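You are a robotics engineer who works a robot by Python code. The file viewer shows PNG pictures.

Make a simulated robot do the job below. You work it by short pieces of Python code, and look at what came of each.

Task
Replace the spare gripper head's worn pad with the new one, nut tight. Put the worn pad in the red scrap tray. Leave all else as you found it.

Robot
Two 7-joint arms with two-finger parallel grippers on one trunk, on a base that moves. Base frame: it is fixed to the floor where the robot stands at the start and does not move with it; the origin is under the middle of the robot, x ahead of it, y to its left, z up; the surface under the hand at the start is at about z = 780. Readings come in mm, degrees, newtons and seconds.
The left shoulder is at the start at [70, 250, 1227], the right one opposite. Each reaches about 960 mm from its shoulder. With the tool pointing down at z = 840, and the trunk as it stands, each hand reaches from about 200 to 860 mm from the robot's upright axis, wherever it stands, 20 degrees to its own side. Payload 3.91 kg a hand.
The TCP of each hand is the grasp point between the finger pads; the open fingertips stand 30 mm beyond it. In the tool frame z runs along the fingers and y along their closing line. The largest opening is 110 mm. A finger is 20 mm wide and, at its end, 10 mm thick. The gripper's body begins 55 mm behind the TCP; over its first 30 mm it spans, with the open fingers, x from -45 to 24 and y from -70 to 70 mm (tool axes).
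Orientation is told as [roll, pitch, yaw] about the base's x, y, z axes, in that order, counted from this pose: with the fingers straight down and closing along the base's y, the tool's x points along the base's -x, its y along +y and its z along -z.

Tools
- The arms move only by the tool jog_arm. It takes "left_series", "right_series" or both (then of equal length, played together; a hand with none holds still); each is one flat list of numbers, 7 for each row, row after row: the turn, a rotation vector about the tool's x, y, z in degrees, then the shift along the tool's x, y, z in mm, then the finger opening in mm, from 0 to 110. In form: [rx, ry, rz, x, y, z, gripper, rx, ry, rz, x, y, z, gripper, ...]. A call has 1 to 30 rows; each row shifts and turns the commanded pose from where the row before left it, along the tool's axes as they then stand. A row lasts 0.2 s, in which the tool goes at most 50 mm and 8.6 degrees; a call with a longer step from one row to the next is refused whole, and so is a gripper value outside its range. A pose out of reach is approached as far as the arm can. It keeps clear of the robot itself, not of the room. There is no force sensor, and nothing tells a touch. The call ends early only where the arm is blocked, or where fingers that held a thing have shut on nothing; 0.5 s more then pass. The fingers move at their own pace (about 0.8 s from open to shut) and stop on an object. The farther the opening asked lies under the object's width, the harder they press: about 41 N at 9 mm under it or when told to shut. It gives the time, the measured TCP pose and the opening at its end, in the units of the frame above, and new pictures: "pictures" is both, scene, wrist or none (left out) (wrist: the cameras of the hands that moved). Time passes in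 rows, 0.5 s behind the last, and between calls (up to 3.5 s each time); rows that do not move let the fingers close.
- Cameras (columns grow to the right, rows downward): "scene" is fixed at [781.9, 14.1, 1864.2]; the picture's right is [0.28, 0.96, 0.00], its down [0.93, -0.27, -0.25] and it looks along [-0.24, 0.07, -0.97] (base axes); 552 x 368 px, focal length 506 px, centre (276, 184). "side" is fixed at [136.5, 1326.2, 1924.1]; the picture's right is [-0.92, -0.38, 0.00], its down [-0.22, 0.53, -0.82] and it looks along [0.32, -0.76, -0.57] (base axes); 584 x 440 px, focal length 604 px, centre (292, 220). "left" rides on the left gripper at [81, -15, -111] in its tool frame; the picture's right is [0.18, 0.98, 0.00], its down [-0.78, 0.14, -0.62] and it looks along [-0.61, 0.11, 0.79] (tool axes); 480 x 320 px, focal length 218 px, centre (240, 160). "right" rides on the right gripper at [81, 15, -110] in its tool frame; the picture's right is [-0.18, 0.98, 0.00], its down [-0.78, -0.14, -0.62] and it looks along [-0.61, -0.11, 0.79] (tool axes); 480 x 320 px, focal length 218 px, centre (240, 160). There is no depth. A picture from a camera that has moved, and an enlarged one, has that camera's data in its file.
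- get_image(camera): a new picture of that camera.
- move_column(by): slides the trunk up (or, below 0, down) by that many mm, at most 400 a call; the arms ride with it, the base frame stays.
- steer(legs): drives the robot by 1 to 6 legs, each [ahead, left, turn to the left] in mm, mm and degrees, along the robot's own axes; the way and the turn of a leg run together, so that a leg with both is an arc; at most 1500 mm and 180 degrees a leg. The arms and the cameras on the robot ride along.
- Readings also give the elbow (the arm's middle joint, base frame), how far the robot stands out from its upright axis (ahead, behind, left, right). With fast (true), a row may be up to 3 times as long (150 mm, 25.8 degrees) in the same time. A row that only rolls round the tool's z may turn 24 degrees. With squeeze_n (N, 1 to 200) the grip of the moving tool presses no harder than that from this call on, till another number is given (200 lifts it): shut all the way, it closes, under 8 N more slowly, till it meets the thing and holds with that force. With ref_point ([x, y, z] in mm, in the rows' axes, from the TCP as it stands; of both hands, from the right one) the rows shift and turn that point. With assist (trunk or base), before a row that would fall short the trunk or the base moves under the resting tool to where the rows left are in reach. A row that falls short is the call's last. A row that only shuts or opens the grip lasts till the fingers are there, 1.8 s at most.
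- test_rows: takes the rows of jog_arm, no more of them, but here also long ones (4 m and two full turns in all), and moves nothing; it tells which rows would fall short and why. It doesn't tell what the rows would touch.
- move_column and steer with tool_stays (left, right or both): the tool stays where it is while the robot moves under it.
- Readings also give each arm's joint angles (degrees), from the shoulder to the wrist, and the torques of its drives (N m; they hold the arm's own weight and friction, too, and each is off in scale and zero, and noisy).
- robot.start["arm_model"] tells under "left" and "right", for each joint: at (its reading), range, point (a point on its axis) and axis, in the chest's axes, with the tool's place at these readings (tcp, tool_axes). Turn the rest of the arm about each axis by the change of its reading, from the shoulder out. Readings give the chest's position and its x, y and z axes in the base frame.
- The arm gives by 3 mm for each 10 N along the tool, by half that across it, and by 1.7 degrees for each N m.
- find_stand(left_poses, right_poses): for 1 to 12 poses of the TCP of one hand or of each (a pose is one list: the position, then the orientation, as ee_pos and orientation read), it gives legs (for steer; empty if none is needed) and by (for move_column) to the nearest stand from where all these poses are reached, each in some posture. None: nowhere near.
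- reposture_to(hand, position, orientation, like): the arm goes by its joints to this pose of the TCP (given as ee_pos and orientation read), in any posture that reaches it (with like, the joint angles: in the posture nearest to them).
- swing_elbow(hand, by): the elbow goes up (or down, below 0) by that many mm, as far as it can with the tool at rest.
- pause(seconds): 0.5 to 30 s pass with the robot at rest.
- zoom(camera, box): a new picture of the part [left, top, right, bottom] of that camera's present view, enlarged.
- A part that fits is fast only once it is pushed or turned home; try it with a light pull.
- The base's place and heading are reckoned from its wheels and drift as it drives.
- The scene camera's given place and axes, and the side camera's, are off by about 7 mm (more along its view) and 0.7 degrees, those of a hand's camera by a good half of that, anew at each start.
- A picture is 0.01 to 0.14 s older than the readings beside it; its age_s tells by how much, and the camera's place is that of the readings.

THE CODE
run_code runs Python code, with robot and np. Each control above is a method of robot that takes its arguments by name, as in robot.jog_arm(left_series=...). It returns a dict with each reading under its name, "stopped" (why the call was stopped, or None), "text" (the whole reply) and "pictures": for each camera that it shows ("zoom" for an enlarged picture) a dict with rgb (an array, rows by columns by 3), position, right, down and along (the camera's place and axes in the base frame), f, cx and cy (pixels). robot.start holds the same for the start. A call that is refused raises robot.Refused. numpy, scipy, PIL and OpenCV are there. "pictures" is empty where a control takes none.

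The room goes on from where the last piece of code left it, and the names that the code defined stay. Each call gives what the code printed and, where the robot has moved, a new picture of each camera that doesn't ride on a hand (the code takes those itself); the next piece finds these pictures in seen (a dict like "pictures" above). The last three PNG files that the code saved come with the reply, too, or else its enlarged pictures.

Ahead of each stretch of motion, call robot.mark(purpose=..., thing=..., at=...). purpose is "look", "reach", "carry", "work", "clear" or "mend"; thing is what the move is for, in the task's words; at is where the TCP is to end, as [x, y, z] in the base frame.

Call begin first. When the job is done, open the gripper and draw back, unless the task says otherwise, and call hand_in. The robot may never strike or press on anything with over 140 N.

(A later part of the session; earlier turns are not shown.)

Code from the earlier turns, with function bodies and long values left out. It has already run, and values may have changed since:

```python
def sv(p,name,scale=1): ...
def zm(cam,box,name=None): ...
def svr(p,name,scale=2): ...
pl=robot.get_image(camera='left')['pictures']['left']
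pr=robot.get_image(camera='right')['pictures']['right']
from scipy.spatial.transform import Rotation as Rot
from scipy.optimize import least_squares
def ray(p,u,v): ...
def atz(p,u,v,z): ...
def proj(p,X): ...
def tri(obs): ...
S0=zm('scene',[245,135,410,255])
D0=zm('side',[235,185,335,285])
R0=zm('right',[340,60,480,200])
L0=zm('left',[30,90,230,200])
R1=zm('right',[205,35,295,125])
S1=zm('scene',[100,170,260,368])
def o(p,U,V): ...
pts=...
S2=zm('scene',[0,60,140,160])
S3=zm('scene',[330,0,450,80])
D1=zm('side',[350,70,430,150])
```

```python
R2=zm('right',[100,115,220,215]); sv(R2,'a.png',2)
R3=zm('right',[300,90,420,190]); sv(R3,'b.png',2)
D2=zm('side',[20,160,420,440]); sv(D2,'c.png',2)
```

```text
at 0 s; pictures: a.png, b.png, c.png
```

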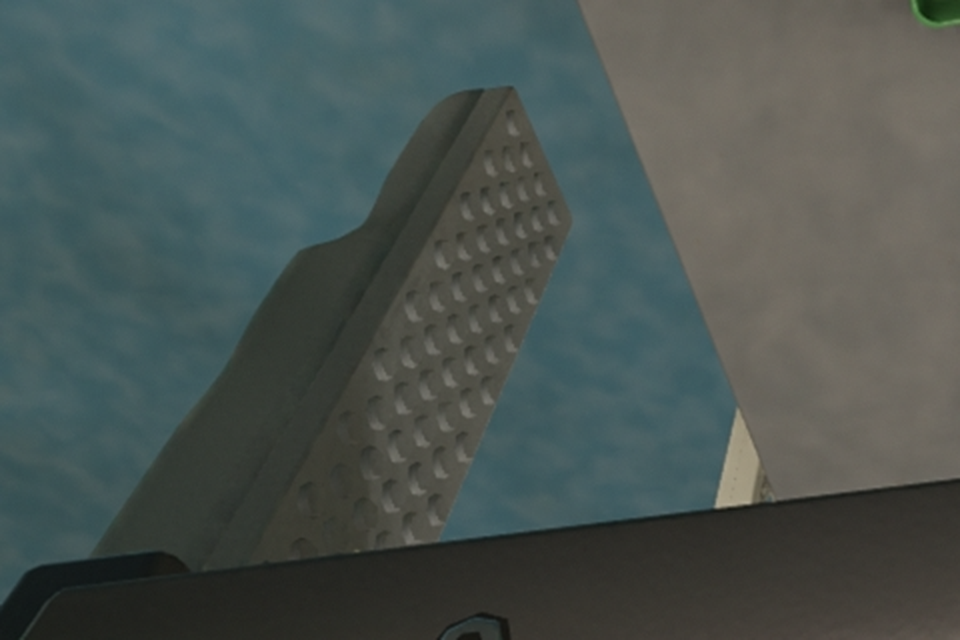

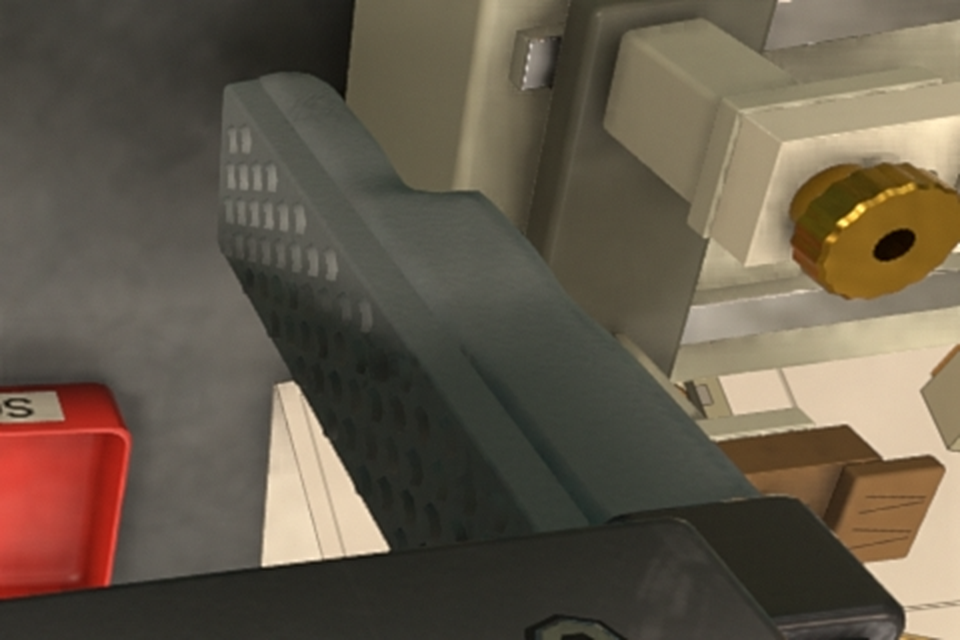

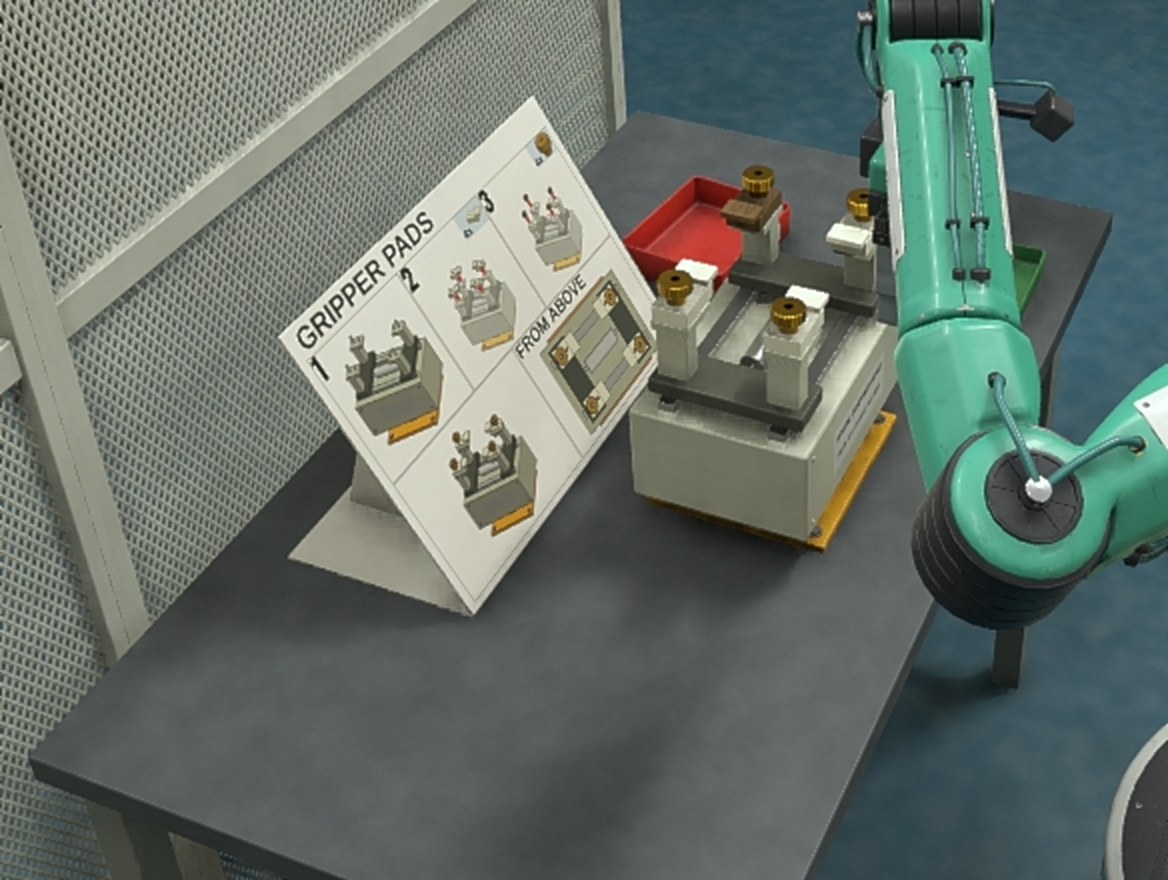

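```python
R_DOWN=np.diag([-1.,1,-1])
def ori2R(o): return Rot.from_euler('xyz',o,degrees=True).as_matrix()@R_DOWN
def R2ori(R): return Rot.from_matrix(R@R_DOWN.T).as_euler('xyz',degrees=True)
st=robot.start
POSE0={h:(np.array(st[h+'_ee_pos']),ori2R(st[h+'_orientation'])) for h in('left','right')}
for p,c in [(S0,'scene'),(S1,'scene'),(S2,'scene'),(S3,'scene'),(D0,'side'),(D1,'side'),(D2,'side'),(R0,'right'),(R1,'right'),(R2,'right'),(R3,'right'),(pr,'right'),(L0,'left'),(pl,'left')]: p['cam']=c
S4=zm('scene',[470,50,552,110]); S4['cam']='scene'; sv(S4,'a.png',2)
L1=zm('left',[290,40,450,170]); L1['cam']='left'; sv(L1,'b.png',2)
R4=zm('right',[130,20,220,80]); R4['cam']='right'; sv(R4,'c.png',2)
r=robot.get_image(camera='right'); print(r.keys()); print(r['text'])
```

```text
dict_keys(['stopped', 'text', 'taken', 'pictures'])
taken
at 0 s; pictures: a.png, b.png, c.png
```

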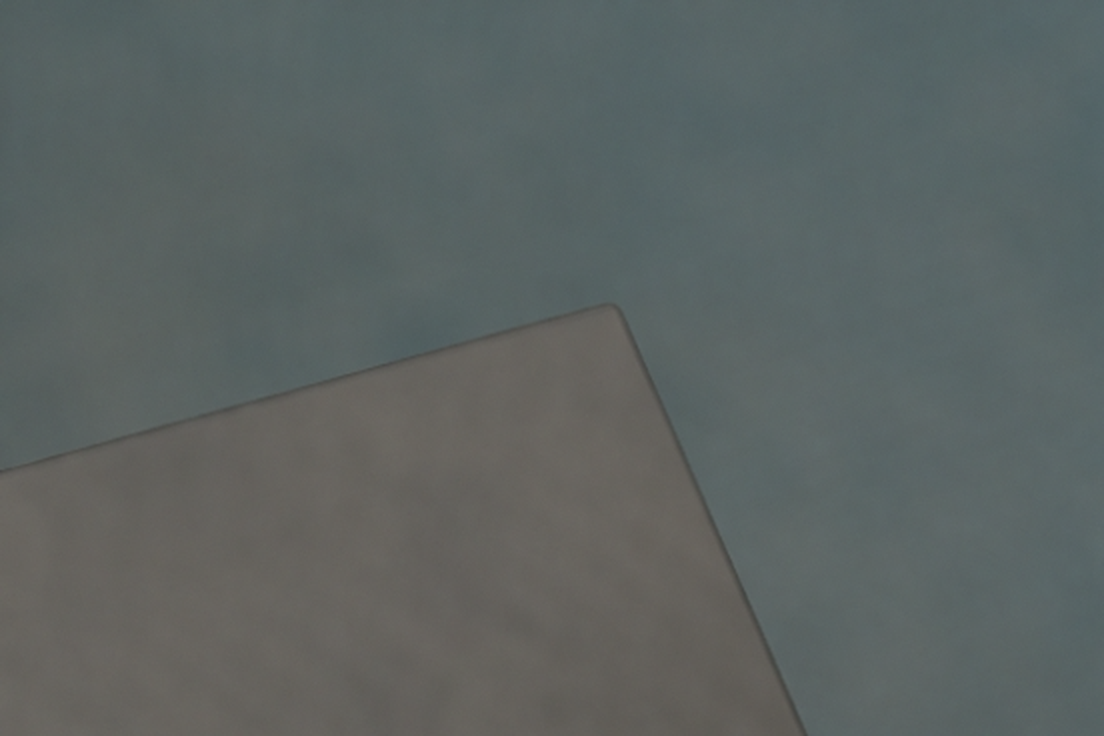

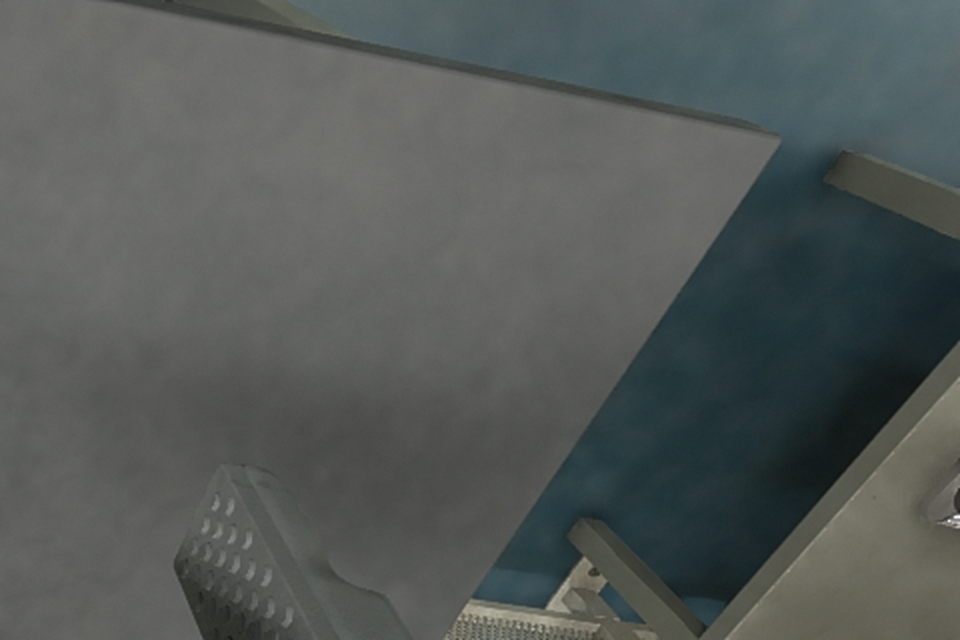

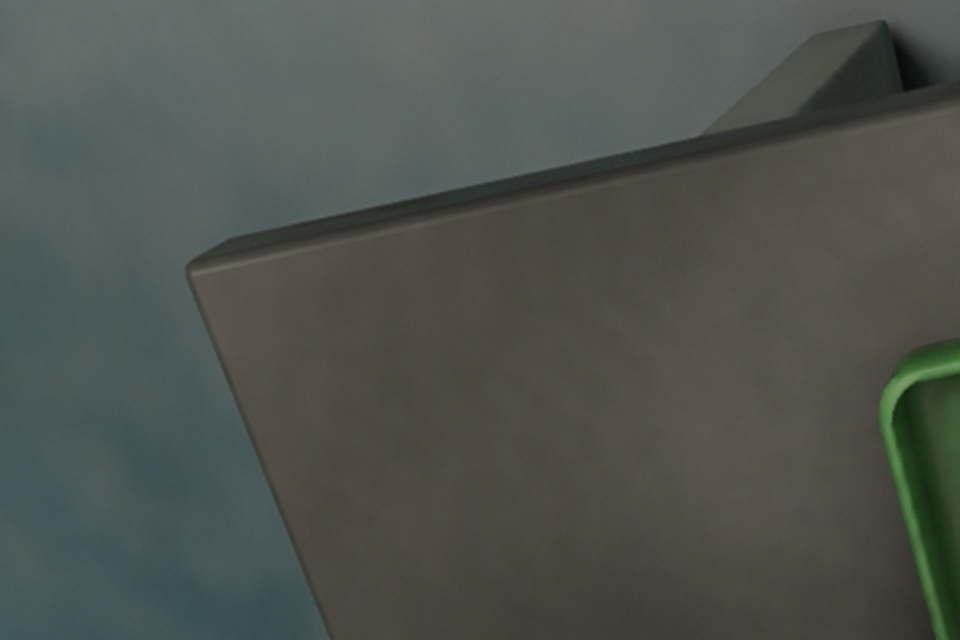

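```python
CAMS=['scene','side','left','right']
def camR(p):
    M=np.stack([p['right'],p['down'],p['along']],1).astype(float)
    U,_,Vt=np.linalg.svd(M); return U@Vt
def corrected(p,c,e=None):
    R=camR(p); q=dict(p)
    pos=np.array(p['position'],float)+R@c[:3]
    R2_=R@Rot.from_rotvec(np.radians(c[3:6])).as_matrix()
    if e is not None:  # per-pose error about the tcp
        t0,ev=e; Re=Rot.from_rotvec(np.radians(ev[3:])).as_matrix()
        pos=t0+ev[:3]+Re@(pos-t0); R2_=Re@R2_
    q['position']=pos;q['right'],q['down'],q['along']=R2_.T
    return q
W={k:[(p,u,v,1.0) for p,u,v in ob] for k,ob in pts.items()}
for k in W:
    if 'toe' in k or 'heel' in k: W[k]=[(p,u,v,1.5) for p,u,v,s in W[k]]
def ob(p,U,V,s=1.0): return (p,U/2,V/2,s)
W['tablecorner']=[ob(S1,75,121,1.5),ob(D2,1112,212,1.5),ob(R4,187,272,2)]
W['tablecornerL']=[ob(S4,618,302,2),ob(L1,782,139,2)]
# tool points: (pose key, function of shape params, pic,u,v,sigma)
POSES={'L0':POSE0['left'],'R0':POSE0['right']}
for p in (R0,R1,R2,R3,R4,pr): p['pose']='R0'
for p in (L0,L1,pl): p['pose']='L0'
def scr(sx,iy): return lambda g: np.array([sx*g[0],[-g[1],-g[2],g[2],g[1]][iy],g[3]])
def tip(sx,sy,gap=110): return lambda g: np.array([sx*g[4],sy*(gap/2+g[5]),g[6]])
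G0=np.array([24.,55,30,-62,10,0,30]); GS=np.array([2,20,20,20,.7,.4,.7])
T=[]
for i,uv in enumerate([(207,445),(316,433),(614,398.5),(752,383)]): T.append(('R0',scr(1,i),ob(pr,*uv,0.6)))
for i,uv in enumerate([(218,409),(353,423),(650,456),(759,469)]): T.append(('L0',scr(1,i),ob(pl,*uv,0.6)))
T+=[('R0',scr(-1,0),ob(S2,156,453)),('R0',scr(-1,2),ob(S2,569,345)),('R0',scr(-1,3),ob(S2,689,314)),('R0',tip(-1,-1),ob(S2,326,573,1.5)),('R0',tip(-1,1),ob(S2,891,425,1.5)),
('L0',scr(-1,0),ob(S3,350,421)),('L0',scr(-1,1),ob(S3,479,387)),('L0',scr(-1,3),ob(S3,914,274)),('L0',tip(-1,-1),ob(S3,172,637,1.5)),('L0',tip(-1,1),ob(S3,778,476,1.5)),
('R0',scr(1,3),ob(D1,661,374)),('R0',scr(1,2),ob(D1,683,343)),('R0',scr(1,1),ob(D1,734,263)),('R0',scr(1,0),ob(D1,753,235)),('R0',tip(-1,-1),ob(D1,599,545,1.5)),('R0',tip(1,-1),ob(D1,677,556,1.5)),
('R0',tip(1,-1),ob(R2,513,86,1.5)),('R0',tip(-1,-1),ob(R2,573,222,1.5)),('R0',tip(1,1),ob(R3,224,85,1.5)),('R0',tip(-1,1),ob(R3,218,246,1.5)),
('L0',tip(1,1),ob(L1,220,465,1.5)),('L0',tip(-1,1),ob(L1,174,566,1.5)),('L0',tip(1,-1),ob(L0,637,148,1.5)),('L0',tip(-1,-1),ob(L0,642,264,1.5))]
SAMEZ=[('A','B',.2),('A','C',.2),('A','D',.2),('tablecorner','tablecornerL',.5),('newbig','newsmall',.2),('newbig','new_heel1',.3),('newbig','new_heel2',.3)]
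EXTRA=[]
SOL={}
def bundle(verbose=True):
    names=list(W); pk=list(POSES)
    X0=np.array([SOL.get('X',{}).get(k, None) if k in SOL.get('X',{}) else (tri([o_[:3] for o_ in W[k]])[0] if len(W[k])>1 else atz(*W[k][0][:3],1000)) for k in names])
    x0=np.concatenate([np.zeros(24),G0,np.zeros(6*len(pk)),X0.ravel()])
    def unp(x):
        C={c:x[6*i:6*i+6] for i,c in enumerate(CAMS)}; g=x[24:31]
        E={k:x[31+6*i:37+6*i] for i,k in enumerate(pk)}
        X=dict(zip(names,x[31+6*len(pk):].reshape(-1,3))); return C,g,E,X
    def res(x,lab=None):
        C,g,E,X=unp(x); r=[]; cache={}
        def cp(p):
            if id(p) not in cache: cache[id(p)]=corrected(p,C[p['cam']],(POSES[p['pose']][0],E[p['pose']]) if p['cam'] in('left','right') else None)
            return cache[id(p)]
        for k in names:
            for p,u,v,s in W[k]:
                r.append((proj(cp(p),X[k])-(u,v))/s)
                if lab is not None: lab.append((k,p['cam'],p.get('pose'),r[-1]))
        for k,fn,(p,u,v,s) in T:
            t,R=POSES[k]; Xw=t+E[k][:3]+Rot.from_rotvec(np.radians(E[k][3:])).as_matrix()@R@fn(g)
            r.append((proj(cp(p),Xw)-(u,v))/s)
            if lab is not None: lab.append(('tool',p['cam'],k,r[-1]))
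        for c in CAMS:
            s=np.array([5,5,9,.5,.5,.5]) if c in('scene','side') else np.array([2.5,2.5,3.5,.3,.3,.3])
            r.append(C[c]/s)
        r.append((g-G0)/GS)
        for k in pk: r.append(E[k]/np.array([.4,.4,.4,.1,.1,.1]))
        for a,b,s in SAMEZ: r.append([(X[a][2]-X[b][2])/s])
        for f in EXTRA: r.append(np.atleast_1d(f(X)))
        return np.concatenate(r)
    s=least_squares(res,x0,loss='soft_l1',f_scale=2.0,x_scale='jac')
    C,g,E,X=unp(s.x); SOL.update(C=C,g=g,E=E,X=X)
    cov=np.linalg.pinv(s.jac.T@s.jac); sd=unp(np.sqrt(np.diag(cov)))
    if verbose:
        print('cost',s.cost,'n',len(s.fun)-len(s.x))
        for c in CAMS: print(c,C[c],sd[0][c])
        print('g',g)
        for k in pk: print(k,E[k])
        for k in names: print(k,X[k],sd[3][k])
        lab=[];res(s.x,lab)
        for l in lab:
            if np.abs(l[3]).max()>2: print('  big',l)
def cal(p):
    e=None
    if p['cam'] in('left','right') and p.get('pose') in SOL['E']: e=(POSES[p['pose']][0],SOL['E'][p['pose']])
    return corrected(p,SOL['C'][p['cam']],e)
bundle()
```

```text
cost 22.835149332402025 n 113
scene [ -4.76   8.57 -11.92  -0.81   0.28  -0.37] [1.66 2.1  1.26 0.16 0.12 0.07]
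side [3.08 0.81 3.07 0.07 0.14 0.09] [3.75 3.65 3.49 0.14 0.14 0.12]
left [-0.13 -2.05  0.81  0.03 -0.05  0.01] [0.23 0.56 0.74 0.15 0.1  0.1 ]
right [-0.68  2.7   2.27  0.21 -0.14 -0.16] [0.22 0.55 0.74 0.14 0.09 0.09]
g [ 23.26  45.96  25.26 -63.51   9.77   0.63  29.94]
L0 [ 0.21 -0.03  0.05  0.01  0.    0.06]
R0 [-0.23  0.08 -0.05 -0.06  0.03  0.03]
A [ 690.88   59.34 1043.26] [0.74 0.66 1.04]
B [ 587.02   58.72 1043.27] [0.62 0.52 1.04]
C [ 586.3   238.65 1043.26] [0.68 0.61 1.05]
D [ 690.21  239.39 1043.26] [0.78 0.76 1.06]
Btoe_near_tip [ 569.39  108.64 1026.14] [0.78 0.72 1.3 ]
Btoe_far_tip [ 603.47  108.5  1027.54] [0.79 0.73 1.28]
Ctoe_near_tip [ 569.59  188.64 1026.02] [0.81 0.74 1.32]
Ctoe_far_tip [ 603.09  188.78 1026.79] [0.85 0.77 1.37]
Atoe_near_tip [ 673.56  108.16 1026.5 ] [0.9  0.8  1.37]
Atoe_far_tip [ 707.24  108.93 1026.65] [0.87 0.78 1.42]
Cpin [ 586.16  218.49 1020.65] [0.76 0.64 1.33]
Bpin [ 587.     78.9  1020.82] [0.75 0.61 1.29]
newbig [ 561.56 -192.52  799.9 ] [1.19 0.96 3.03]
newsmall [ 555.26 -211.48  799.9 ] [1.18 0.99 3.03]
new_heel1 [ 549.98 -172.83  799.9 ] [1.33 1.12 3.04]
new_heel2 [ 582.54 -183.28  799.9 ] [1.4  1.15 3.04]
new_toe1 [ 529.55 -234.37  806.13] [1.43 1.3  4.73]
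new_toe2 [ 561.58 -245.03  806.72] [1.52 1.35 4.5 ]
tablecorner [ 442.89 -398.92  780.29] [1.35 2.07 4.02]
tablecornerL [438.27 695.26 780.29] [1.53 3.14 4.03]
  big ('Btoe_near_tip', 'side', None, array([-1.57,  2.71]))
at 0 s; pictures: none, as the robot has not moved
```

```python
def Z(cam,box,name=None,pose=None,scale=2):
    p=zm(cam,box); p['cam']=cam
    if pose: p['pose']=pose
    if name: sv(p,name,scale)
    return p
D3=Z('side',[262,188,302,228],'a.png')
D4=Z('side',[268,234,312,274],'b.png')
S5=Z('scene',[270,216,322,254],'c.png')
print(D3['f'],D4['f'],S5['f'])
```

```text
6648.9 6648.9 4895.7
at 0 s; pictures: a.png, b.png, c.png
```

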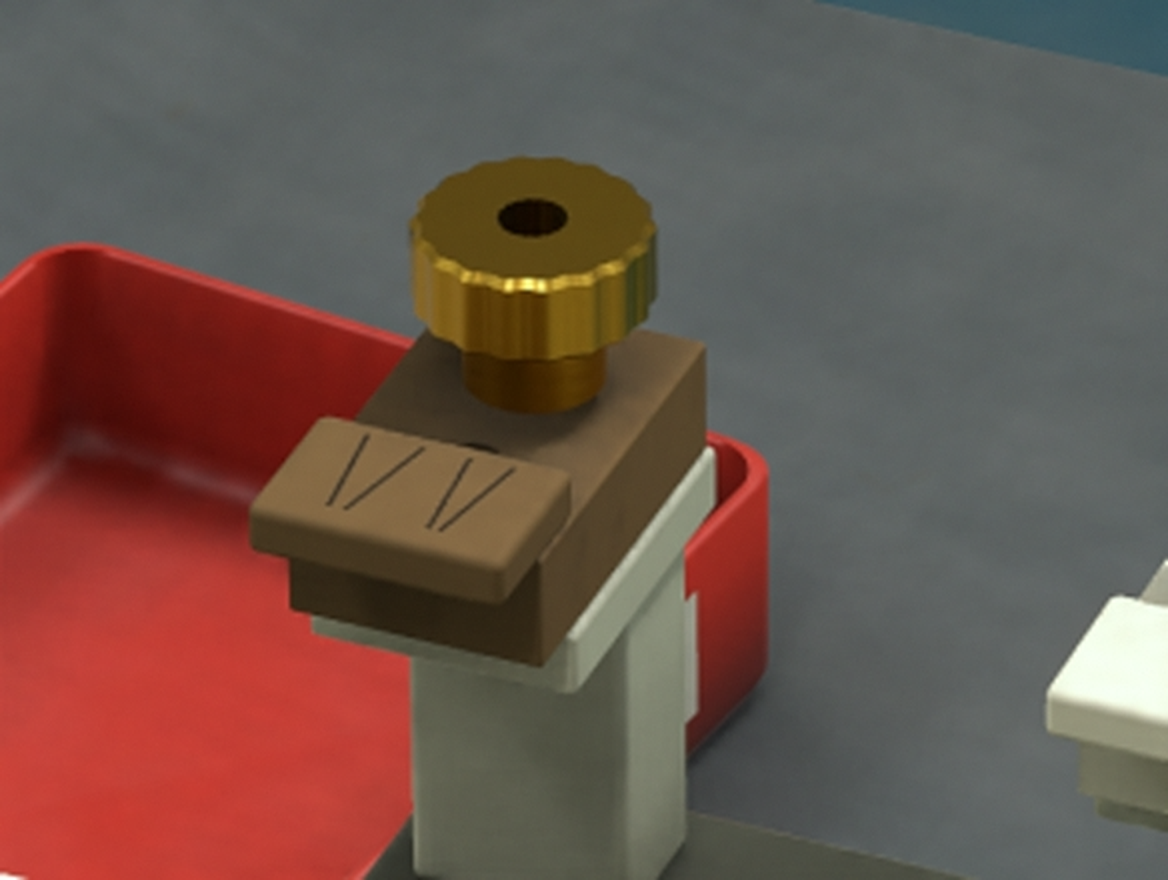

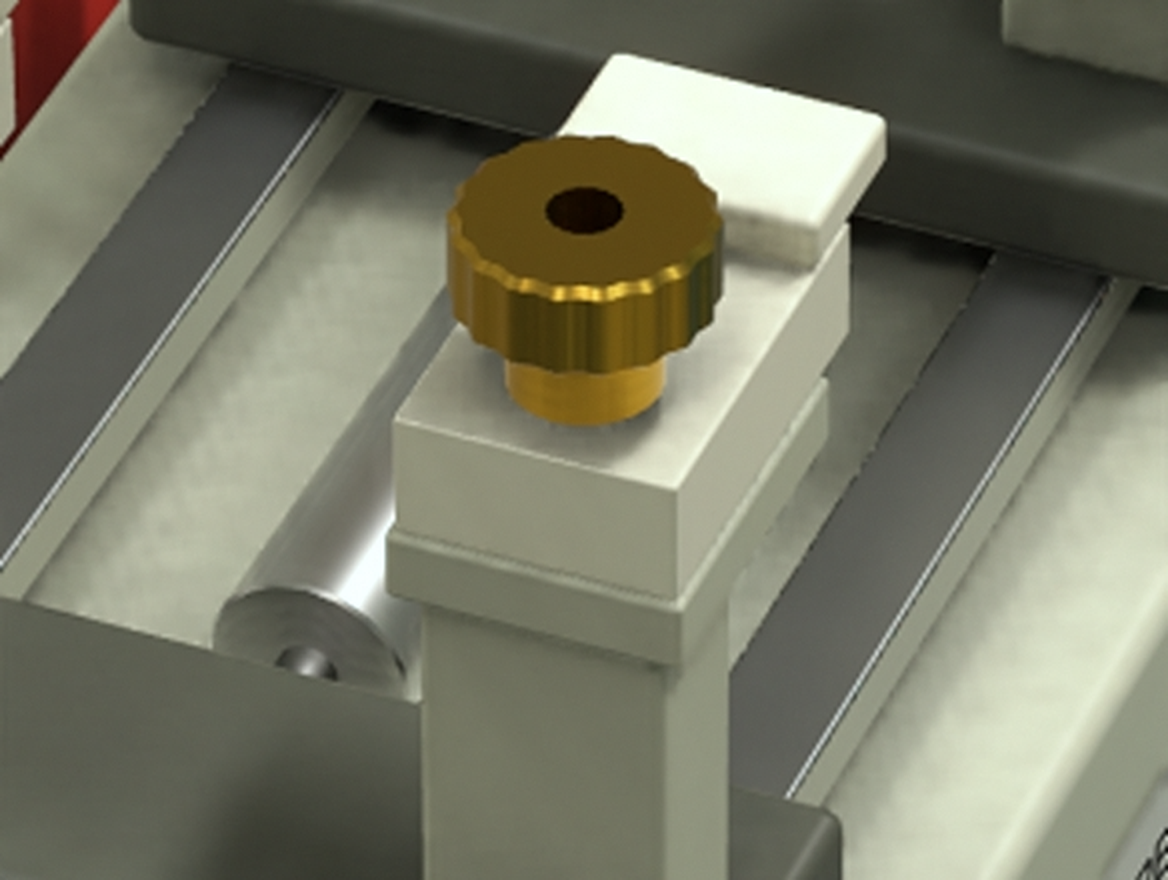

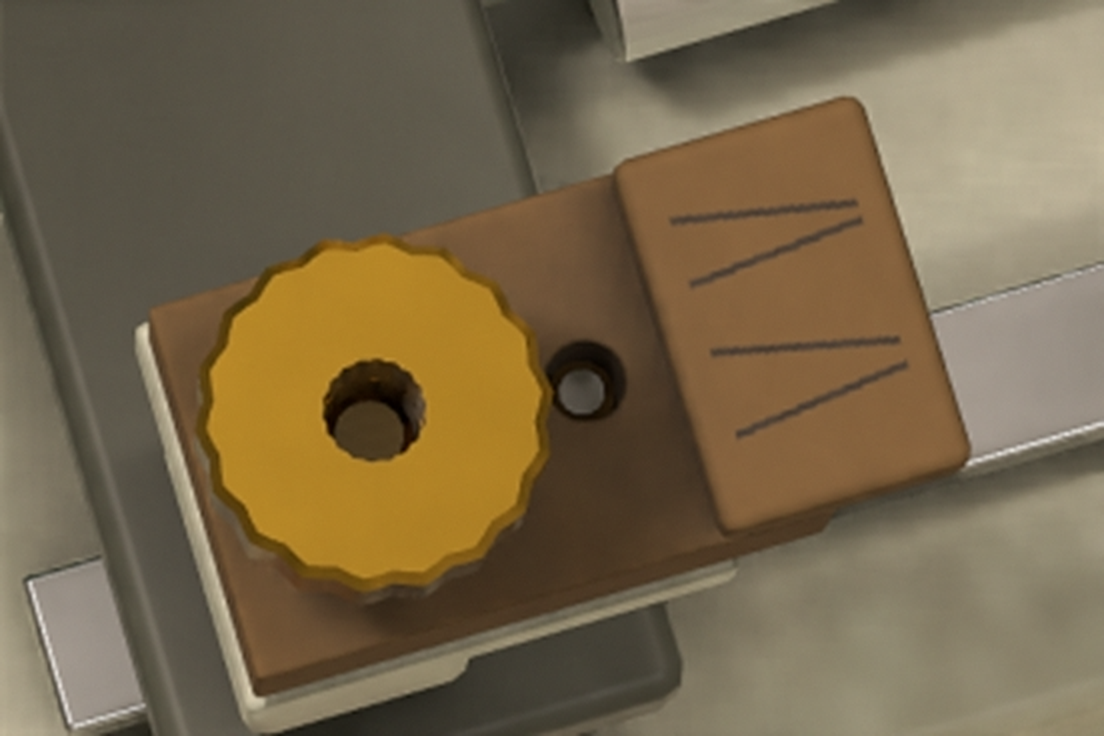

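```python
X=SOL['X'];A=X['A'];Cn=X['C']
def onvert(p,U,V,xy):
    o_,d=ray(cal(p),U/2,V/2); t=((np.array(xy[:2])-o_[:2])@d[:2])/(d[:2]@d[:2]); P=o_+t*d; return P
def az(p,U,V,z): return atz(cal(p),U/2,V/2,z)
print('A',tri([(cal(S5),375/2,409/2),(cal(D3),533/2,217/2)]))
print('nut dia',np.linalg.norm(az(S5,198,420,1043)-az(S5,553,398,1043)),'hole',np.linalg.norm(az(S5,323,409,1043)-az(S5,427,409,1043)))
print('stud top',onvert(S5,368,432,A),'dia',np.linalg.norm(az(S5,333,432,1030)-az(S5,404,432,1030)))
pinxy=A[:2]+[-0.09,20]
print('pin hole',onvert(S5,586,380,pinxy),'pin top',onvert(S5,580.5,393,pinxy),'pin dia',np.linalg.norm(az(S5,558,393,1012)-az(S5,604,393,1012)),'hole',np.linalg.norm(az(S5,586,340,1020)-az(S5,586,420,1020)))
for n,uv in dict(h1=(150,310),h2=(257,680)).items(): print(n,az(S5,*uv,1020.7)-A)
for n,uv in dict(t1=(613,163),t2=(858,93),t3=(973,462),t4=(723,535)).items(): print(n,az(S5,*uv,1026)-A)
print('heel top',tri([(cal(S5),150/2,310/2),(cal(D3),706/2,345/2)]))
h=A[:2]+[-17,-15]
print('heel',onvert(D3,706,345,h),onvert(D3,706,447,h))
h=Cn[:2]+[-17,15]
print('heelC',onvert(D4,678,489,h),onvert(D4,678,600,h),onvert(D4,680,665,h))
o_,d=ray(cal(D4),585/2,210/2); dh=d[:2]/np.linalg.norm(d[:2])
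print('nut C top',onvert(D4,585,210,Cn),'knurl bottom',onvert(D4,585,374,Cn[:2]-15*dh),'neck dia',np.linalg.norm(onvert(D4,506,380,Cn)-onvert(D4,666,380,Cn)),'neck bottom',onvert(D4,585,426,Cn[:2]-9*dh), 'dia',np.linalg.norm(onvert(D4,447,240,Cn)-onvert(D4,724,240,Cn)))
print('pad front bottom',az(D3,541,666,1005.3)-A,'seat front',az(D3,575,642,1005.3)-A)
```

```text
A (array([ 691.02,   59.42, 1043.15]), [0.006471096515336365, 0.006471096515390265])
nut dia 30.295722111190592 hole 8.855017399670611
stud top [ 690.85   59.28 1027.29] dia 6.136409628607495
pin hole [ 690.84   79.41 1019.52] pin top [ 690.79   79.35 1010.89] pin dia 4.065456303108982 hole 7.0340352164135505
h1 [-16.4  -14.98 -22.56]
h2 [ 17.23 -15.02 -22.56]
t1 [-16.87  27.26 -17.26]
t2 [-16.84  49.67 -17.26]
t3 [ 16.88  49.74 -17.26]
t4 [ 16.92  27.04 -17.26]
heel top (array([ 674.33,   44.43, 1019.5 ]), [0.01299721584872502, 0.012997215848781718])
heel [ 674.31   44.52 1019.57] [ 674.36   44.55 1004.36]
heelC [ 569.06  253.55 1019.68] [ 569.03  253.53 1004.12] [568.8  253.44 994.92]
nut C top [ 586.28  238.64 1042.75] knurl bottom [ 580.55  252.5  1031.5 ] neck dia 17.80040658341392 neck bottom [ 582.87  246.96 1019.65] dia 30.583407932193555
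pad front bottom [-17.19  38.85 -37.96] seat front [-18.97  32.5  -37.96]
at 0 s; pictures: none, as the robot has not moved
```

```python
from scipy.interpolate import CubicSpline, PchipInterpolator
CMD={h:[np.array(st[h+'_ee_pos'],float),ori2R([0,0,0]),110.] for h in('left','right')}
YAW={'left':0.,'right':0.}
def rows_from(h,seq):
    t,R,g=CMD[h]; rows=[]
    for t2,R2,g2 in seq:
        rows.append(list(np.degrees(Rot.from_matrix(R.T@R2).as_rotvec()))+list(R.T@(np.array(t2)-t))+[float(g2)])
        t,R=np.array(t2,float),R2
    return np.round(np.array(rows),4)
def Rz(a): return Rot.from_euler('z',a,degrees=True).as_matrix()
def ease(n,k=0.25):
    # trapezoid speed profile, n samples ending at 1
    tt=(np.arange(n)+.5)/n; v=np.minimum(1,np.minimum(tt,1-tt)/k+0.15); s=np.cumsum(v); return s/s[-1]
def path(h,pts_,dyaw=0,grip=None,n=None,vmax=35,k=0.25,gspan=(0,1),yspan=(0,1)):
    t,R,g=CMD[h]; P=np.array([t]+[np.array(p,float) for p in pts_])
    d=np.r_[0,np.cumsum(np.linalg.norm(np.diff(P,axis=0),axis=1)+1e-6)]
    f=PchipInterpolator(d/d[-1],P)
    grip=g if grip is None else grip
    nn=n or 1
    while True:
        s=ease(nn,k)
        seq=[(f(x),Rz(dyaw*np.clip((x-yspan[0])/(yspan[1]-yspan[0]),0,1))@R,g+(grip-g)*np.clip((x-gspan[0])/(gspan[1]-gspan[0]),0,1)) for x in s]
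        rw=rows_from(h,seq)
        ok=np.linalg.norm(rw[:,3:6],axis=1).max()<=vmax and abs(dyaw)/(yspan[1]-yspan[0])*np.diff(np.r_[0,s]).max()<=8.5
        if n or ok: return seq
        nn+=1
LAST={}
def show(r,hands=('left','right')):
    print('t',r['time'],'stopped',r['stopped'])
    for h in hands:
        print(h,np.array(r[h+'_ee_pos']),np.array(r[h+'_orientation']),'gap',r[h+'_finger_gap'],'| cmd',CMD[h][0],R2ori(CMD[h][1]))
        print('   q',r[h+'_joint angles'],'tau',r[h+'_joint torques'])
def go(h,seq,**kw):
    for i in range(0,len(seq),30):
        part=seq[i:i+30]; rw=rows_from(h,part)
        r=robot.jog_arm(**{h+'_series':[float(x) for x in rw.ravel()]},**kw)
        CMD[h]=[np.array(part[-1][0],float),part[-1][1],float(part[-1][2])]
        LAST['r']=r; show(r,(h,))
        if r['stopped']: print(r['text']); raise RuntimeError('stopped')
    return r
def test(h,seq):
    r=robot.test_rows(**{h+'_series':[float(x) for x in rows_from(h,seq).ravel()]}); print(r['text']); return r
def P_(x,y,z,yaw,g=50): return (np.array([x,y,z],float),ori2R([0,0,yaw]),g)
for y0 in (-200,-215,-230):
    r=test('left',[P_(600,150,1140,y0/2),P_(691,59.4,1100,y0),P_(691,59.4,1060,y0)])
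print(r.keys())
r=test('left',[P_(600,150,1140,-100),P_(691,59.4,1100,-200),P_(691,59.4,1060,-200)]+[P_(691,59.4,1060,y) for y in range(-180,160,20)])
r=test('right',[P_(691,73,1100,-90),P_(691,73,1036,-90),P_(691,73,1080,-90),P_(790,-140,1000,-90),P_(790,-140,820,-90),P_(790,-140,900,-90),P_(556,-206,900,-108),P_(556,-206,817,-108),P_(556,-206,1000,-160),P_(691,73,1100,-270),P_(691,73,1036,-270)])
```

```text
every row is in reach
every row is in reach
left hand would fall short: row 2, 3 (row 2: joint 7 at its end (1 is at the shoulder); short by 4.0 mm and 3.0 degrees; another posture of the arm reaches the last pose; with assist the robot looks for a place from which the rows are in reach)
dict_keys(['stopped', 'text', 'left hand would fall short', 'pictures'])
left hand would fall short: row 20 (row 20: joint 3, 7 at its end (1 is at the shoulder); short by 1.0 mm and 4.0 degrees; another posture of the arm reaches the last pose; with assist the robot looks for a place from which the rows are in reach)
every row is in reach
at 0 s; pictures: scene, side
```

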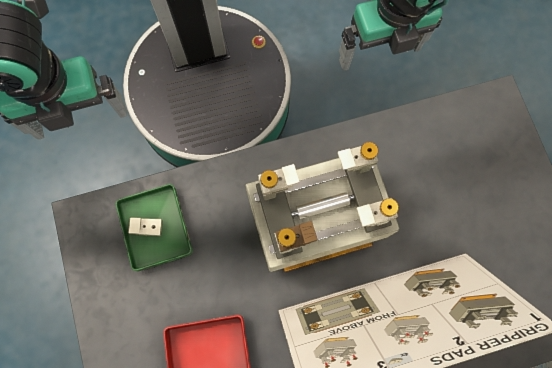

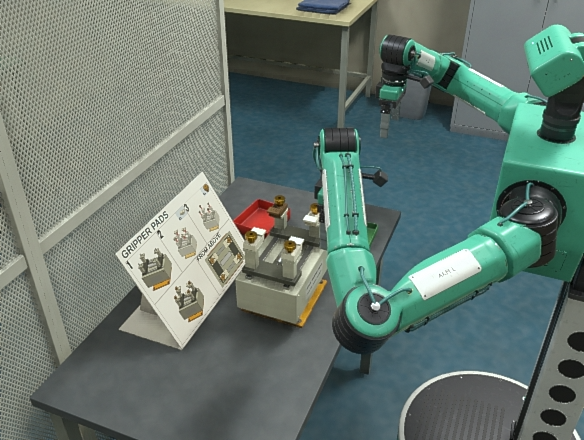

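```python
robot.mark(purpose='reach',thing="the worn pad's nut",at=[691,59.4,1060])
seq=path('left',[(640,108,1135),(691,59.4,1085)],dyaw=-195,grip=44,k=0.12)
print(len(seq))
r=go('left',seq)
def addpose(key,h,r=None):
    r=r or LAST['r']; POSES[key]=(np.array(r[h+'_ee_pos']),ori2R(r[h+'_orientation']))
addpose('L1','left')
p=robot.get_image(camera='left')['pictures']['left']; p['cam']='left';p['pose']='L1'; L2=p; sv(p,'a.png',2)
L3=Z('left',[180,70,300,170],'b.png','L1')
D5=Z('side',[245,150,325,230],'c.png')
print(r['text'])
```

```text
26
t 6.5 stopped None
left [ 690.9   59.9 1085.7] [ -0.2   0.1 164.9] gap 45.0 | cmd [ 691.    59.4 1085. ] [  0.   0. 165.]
   q [90.1, 17.2, -82.0, 72.4, 87.3, -97.5, -140.1] tau [40.76, 1.32, 9.31, -0.95, 0.45, -0.14, 0.22]
time: 6.5
left_ee_pos: [690.9, 59.9, 1085.7]
left_orientation: [-0.2, 0.1, 164.9]
left_finger_gap: 45.0
left_joint angles: [90.1, 17.2, -82.0, 72.4, 87.3, -97.5, -140.1]
left_joint torques: [40.76, 1.32, 9.31, -0.95, 0.45, -0.14, 0.22]
left_elbow: [457.9, 350.2, 1230.4]
right_ee_pos: [464.0, -190.4, 1212.1]
right_orientation: [0.1, 0.1, -0.1]
right_finger_gap: 110.0
right_joint angles: [91.8, 43.4, -62.3, 118.0, -74.4, 114.6, -101.7]
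right_joint torques: [21.66, -0.26, 8.46, -1.74, -0.11, 0.16, -0.02]
right_elbow: [373.9, -510.9, 1243.9]
left joints allow a turn about the tool's z of: [30.0, -310.0]
trunk travel left (down, up): [-662.0, 278.0]
robot x, y, heading: [2.1, -4.4, -0.0]
stands out: [796.0, 290.0, 427.0, 594.0]
chest position: [5.0, -0.6, 1225.8]
chest axes: [[1.0, 0.0, -0.0044], [0.0, 1.0, 0.0007], [0.0044, -0.0007, 1.0]]
at 6 s; pictures: scene, side, a.png, b.png, c.png
```

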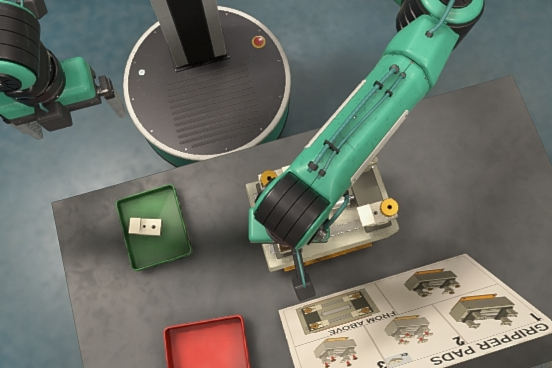

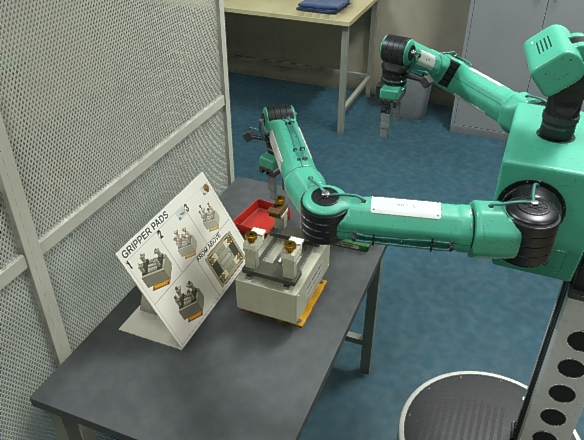

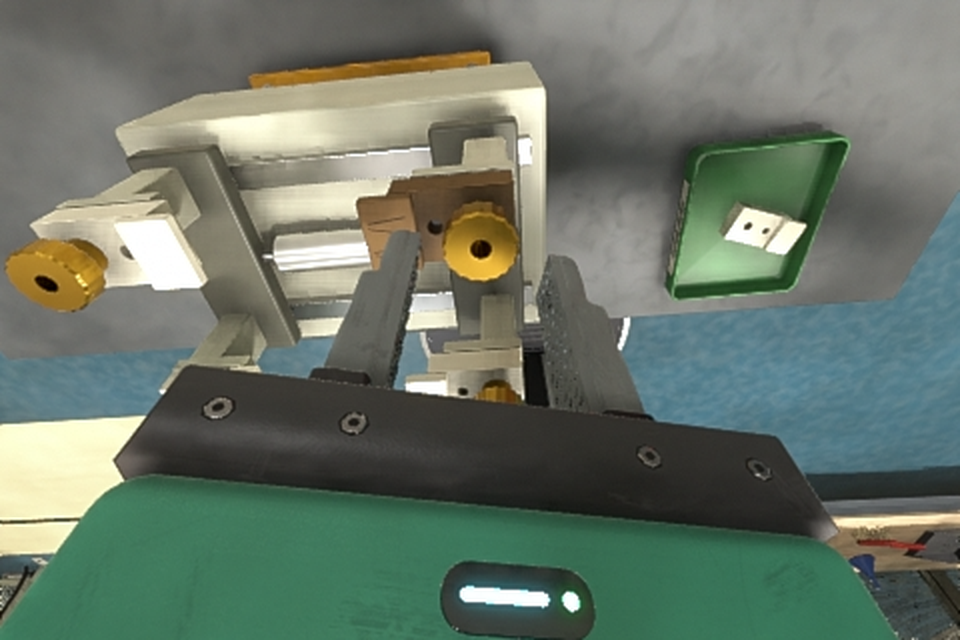

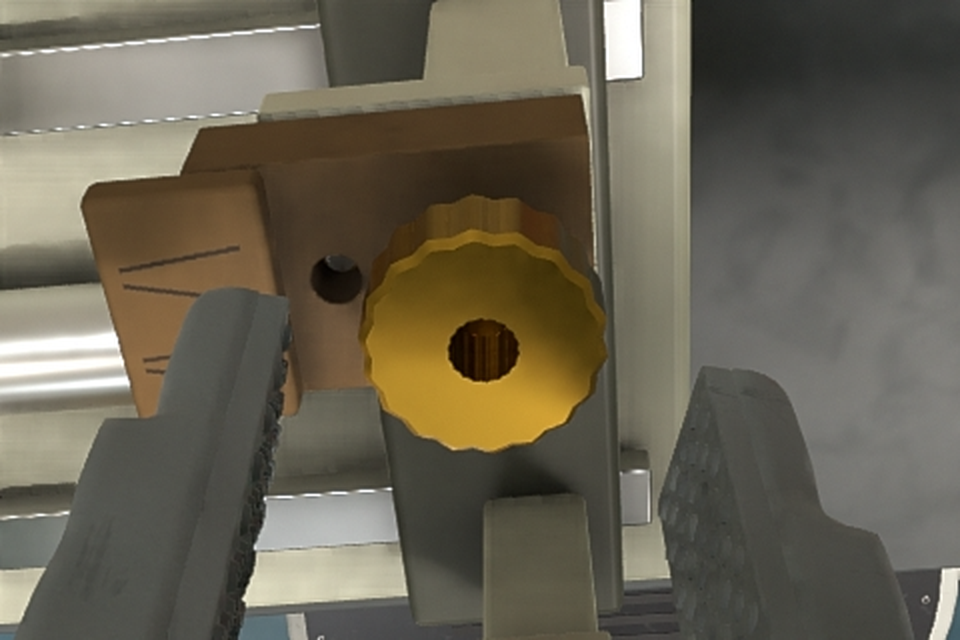

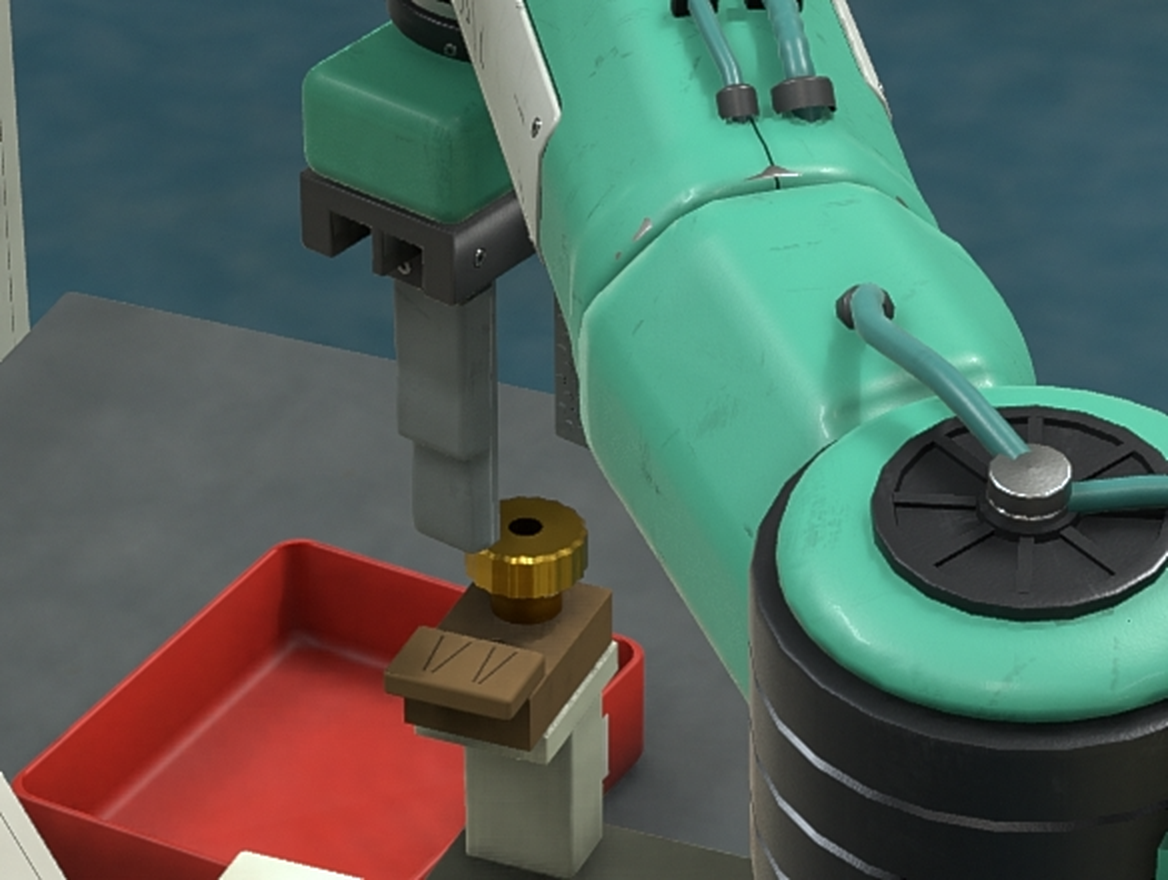

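```python
L4=Z('left',[0,90,110,170],'a.png','L1')
L5=Z('left',[340,85,420,140],'b.png','L1')
print(az(L3,484,350,1043.2), az(L3,337,279,1019.6))
```

```text
[ 690.47   59.12 1043.2 ] [ 690.2    79.28 1019.6 ]
at 6 s; pictures: a.png, b.png
```

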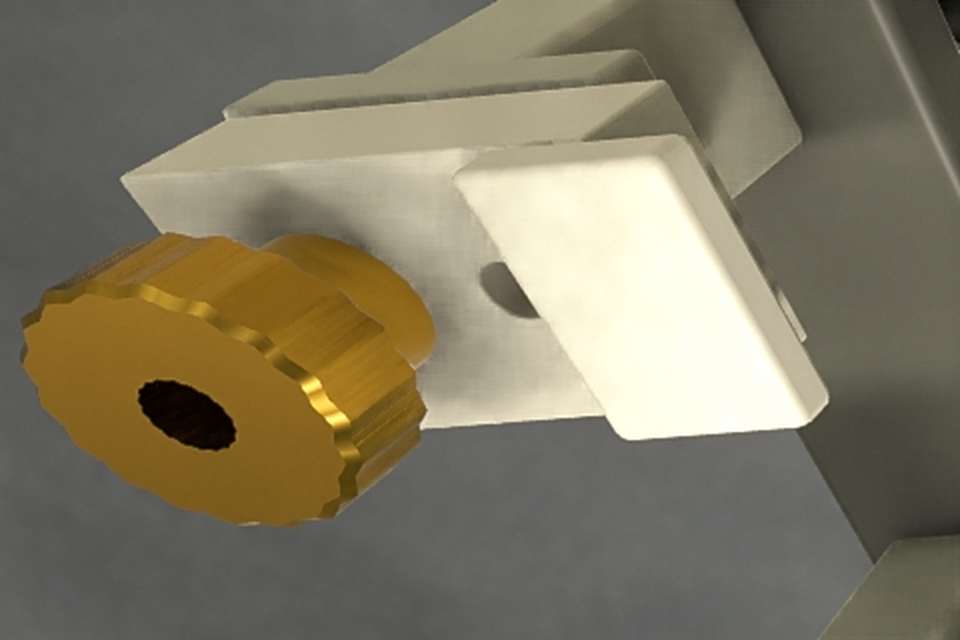

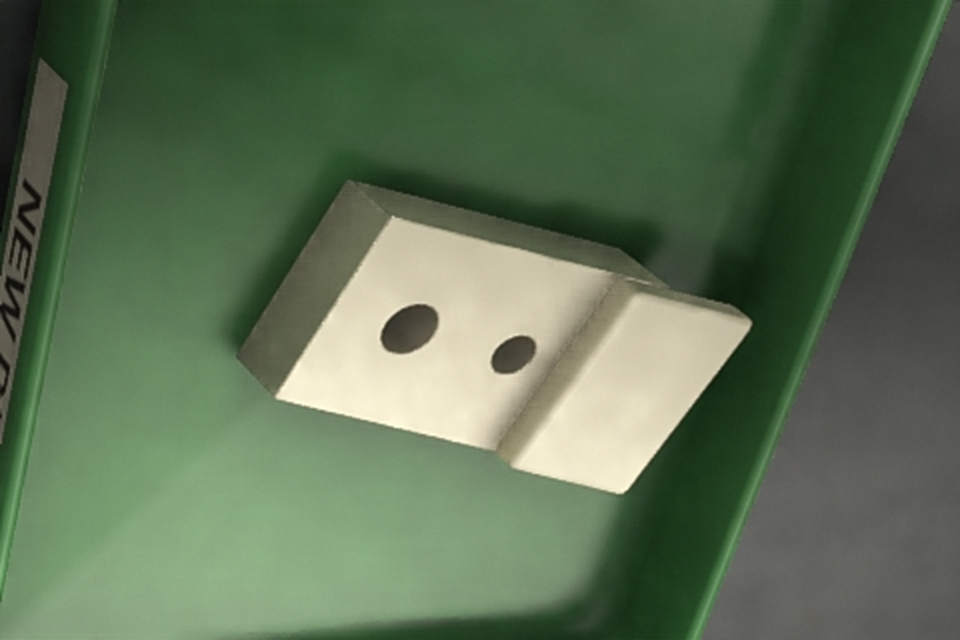

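```python
W['A']+=[ob(L3,484,350),ob(S5,375,409,1.5),ob(D3,533,217,1.5)]
W['D']+=[ob(L4,187,415)]
W['Apin']=[ob(L3,337,279),ob(S5,586,380,1.5)]
W['newbig']+=[ob(L5,410,328.5)];W['newsmall']+=[ob(L5,514,354.5)]
W['new_heel1']+=[ob(L5,276,398,1.5)];W['new_heel2']+=[ob(L5,392,216,1.5)]
W['new_toe1']+=[ob(L5,624,494,1.5)];W['new_toe2']+=[ob(L5,753,320,1.5)]
W['Btoe_near_tip']=[o_ for o_ in W['Btoe_near_tip'] if o_[0]['cam']!='side']
bundle()
```

```text
cost 17.845606521099196 n 132
scene [ -4.91   8.71 -11.73  -0.79   0.28  -0.35] [1.41 1.68 1.16 0.12 0.1  0.06]
side [3.35 0.76 4.63 0.09 0.14 0.12] [3.57 3.46 2.89 0.12 0.13 0.1 ]
left [-0.15 -2.1   0.93  0.01 -0.05  0.01] [0.19 0.53 0.73 0.13 0.08 0.09]
right [-0.68  2.65  2.38  0.2  -0.14 -0.15] [0.21 0.52 0.73 0.12 0.09 0.09]
g [ 23.23  45.94  25.26 -63.43   9.76   0.59  29.92]
L0 [ 0.22 -0.11  0.09  0.   -0.    0.05]
R0 [-0.29  0.08  0.05 -0.05  0.02  0.03]
L1 [ 0.04  0.08 -0.14 -0.01 -0.    0.01]
A [ 690.84   59.22 1043.63] [0.42 0.34 0.91]
B [ 586.96   58.66 1043.61] [0.48 0.45 0.92]
C [ 586.23  238.47 1043.63] [0.54 0.52 0.92]
D [ 690.15  239.22 1043.66] [0.5  0.6  0.92]
Btoe_near_tip [ 569.77  109.21 1024.96] [0.68 0.61 1.22]
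Btoe_far_tip [ 603.4   108.3  1027.89] [0.67 0.67 1.19]
Ctoe_near_tip [ 569.53  188.51 1026.39] [0.69 0.68 1.25]
Ctoe_far_tip [ 603.01  188.64 1027.15] [0.72 0.7  1.27]
Atoe_near_tip [ 673.44  107.94 1026.87] [0.77 0.74 1.26]
Atoe_far_tip [ 707.1   108.7  1027.04] [0.72 0.7  1.29]
Cpin [ 586.12  218.37 1020.83] [0.63 0.55 1.26]
Bpin [ 586.94   78.86 1020.96] [0.6  0.54 1.21]
newbig [ 561.44 -192.37  800.73] [0.73 0.77 1.72]
newsmall [ 555.06 -211.3   800.73] [0.75 0.81 1.72]
new_heel1 [ 550.05 -173.11  800.73] [0.82 0.81 1.73]
new_heel2 [ 582.31 -183.52  800.75] [0.8  0.84 1.73]
new_toe1 [ 529.56 -234.41  806.85] [0.89 1.02 2.01]
new_toe2 [ 561.43 -244.75  806.69] [0.88 1.07 1.99]
tablecorner [ 442.9  -398.54  781.13] [1.11 1.89 3.48]
tablecornerL [438.54 694.62 781.13] [1.34 2.53 3.5 ]
Apin [ 690.83   79.16 1020.77] [0.57 0.39 1.55]
at 6 s; pictures: none, as the robot has not moved
```

```python
NUTXY=np.array([690.8,58.9])
seq=path('left',[(*NUTXY,1059.5)],dyaw=-15,n=4)
seq+=[(seq[-1][0],seq[-1][1],44),(seq[-1][0],seq[-1][1],15)]
r=go('left',seq); YAW['left']=-210
addpose('L2','left')
L6=Z('left',[180,90,300,190],'a.png','L2')
D6=Z('side',[255,175,315,235],'b.png')
```

```text
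t 8.5 stopped None
left [ 690.4   59.3 1059.6] [ -0.3  -0.3 150.1] gap 28.9 | cmd [ 690.8   58.9 1059.5] [  0.   0. 150.]
   q [88.9, 17.2, -83.7, 72.5, 86.8, -95.6, -154.9] tau [38.28, -1.89, 9.55, -0.7, 1.5, 0.15, 0.16]
at 9 s; pictures: scene, side, a.png, b.png
```

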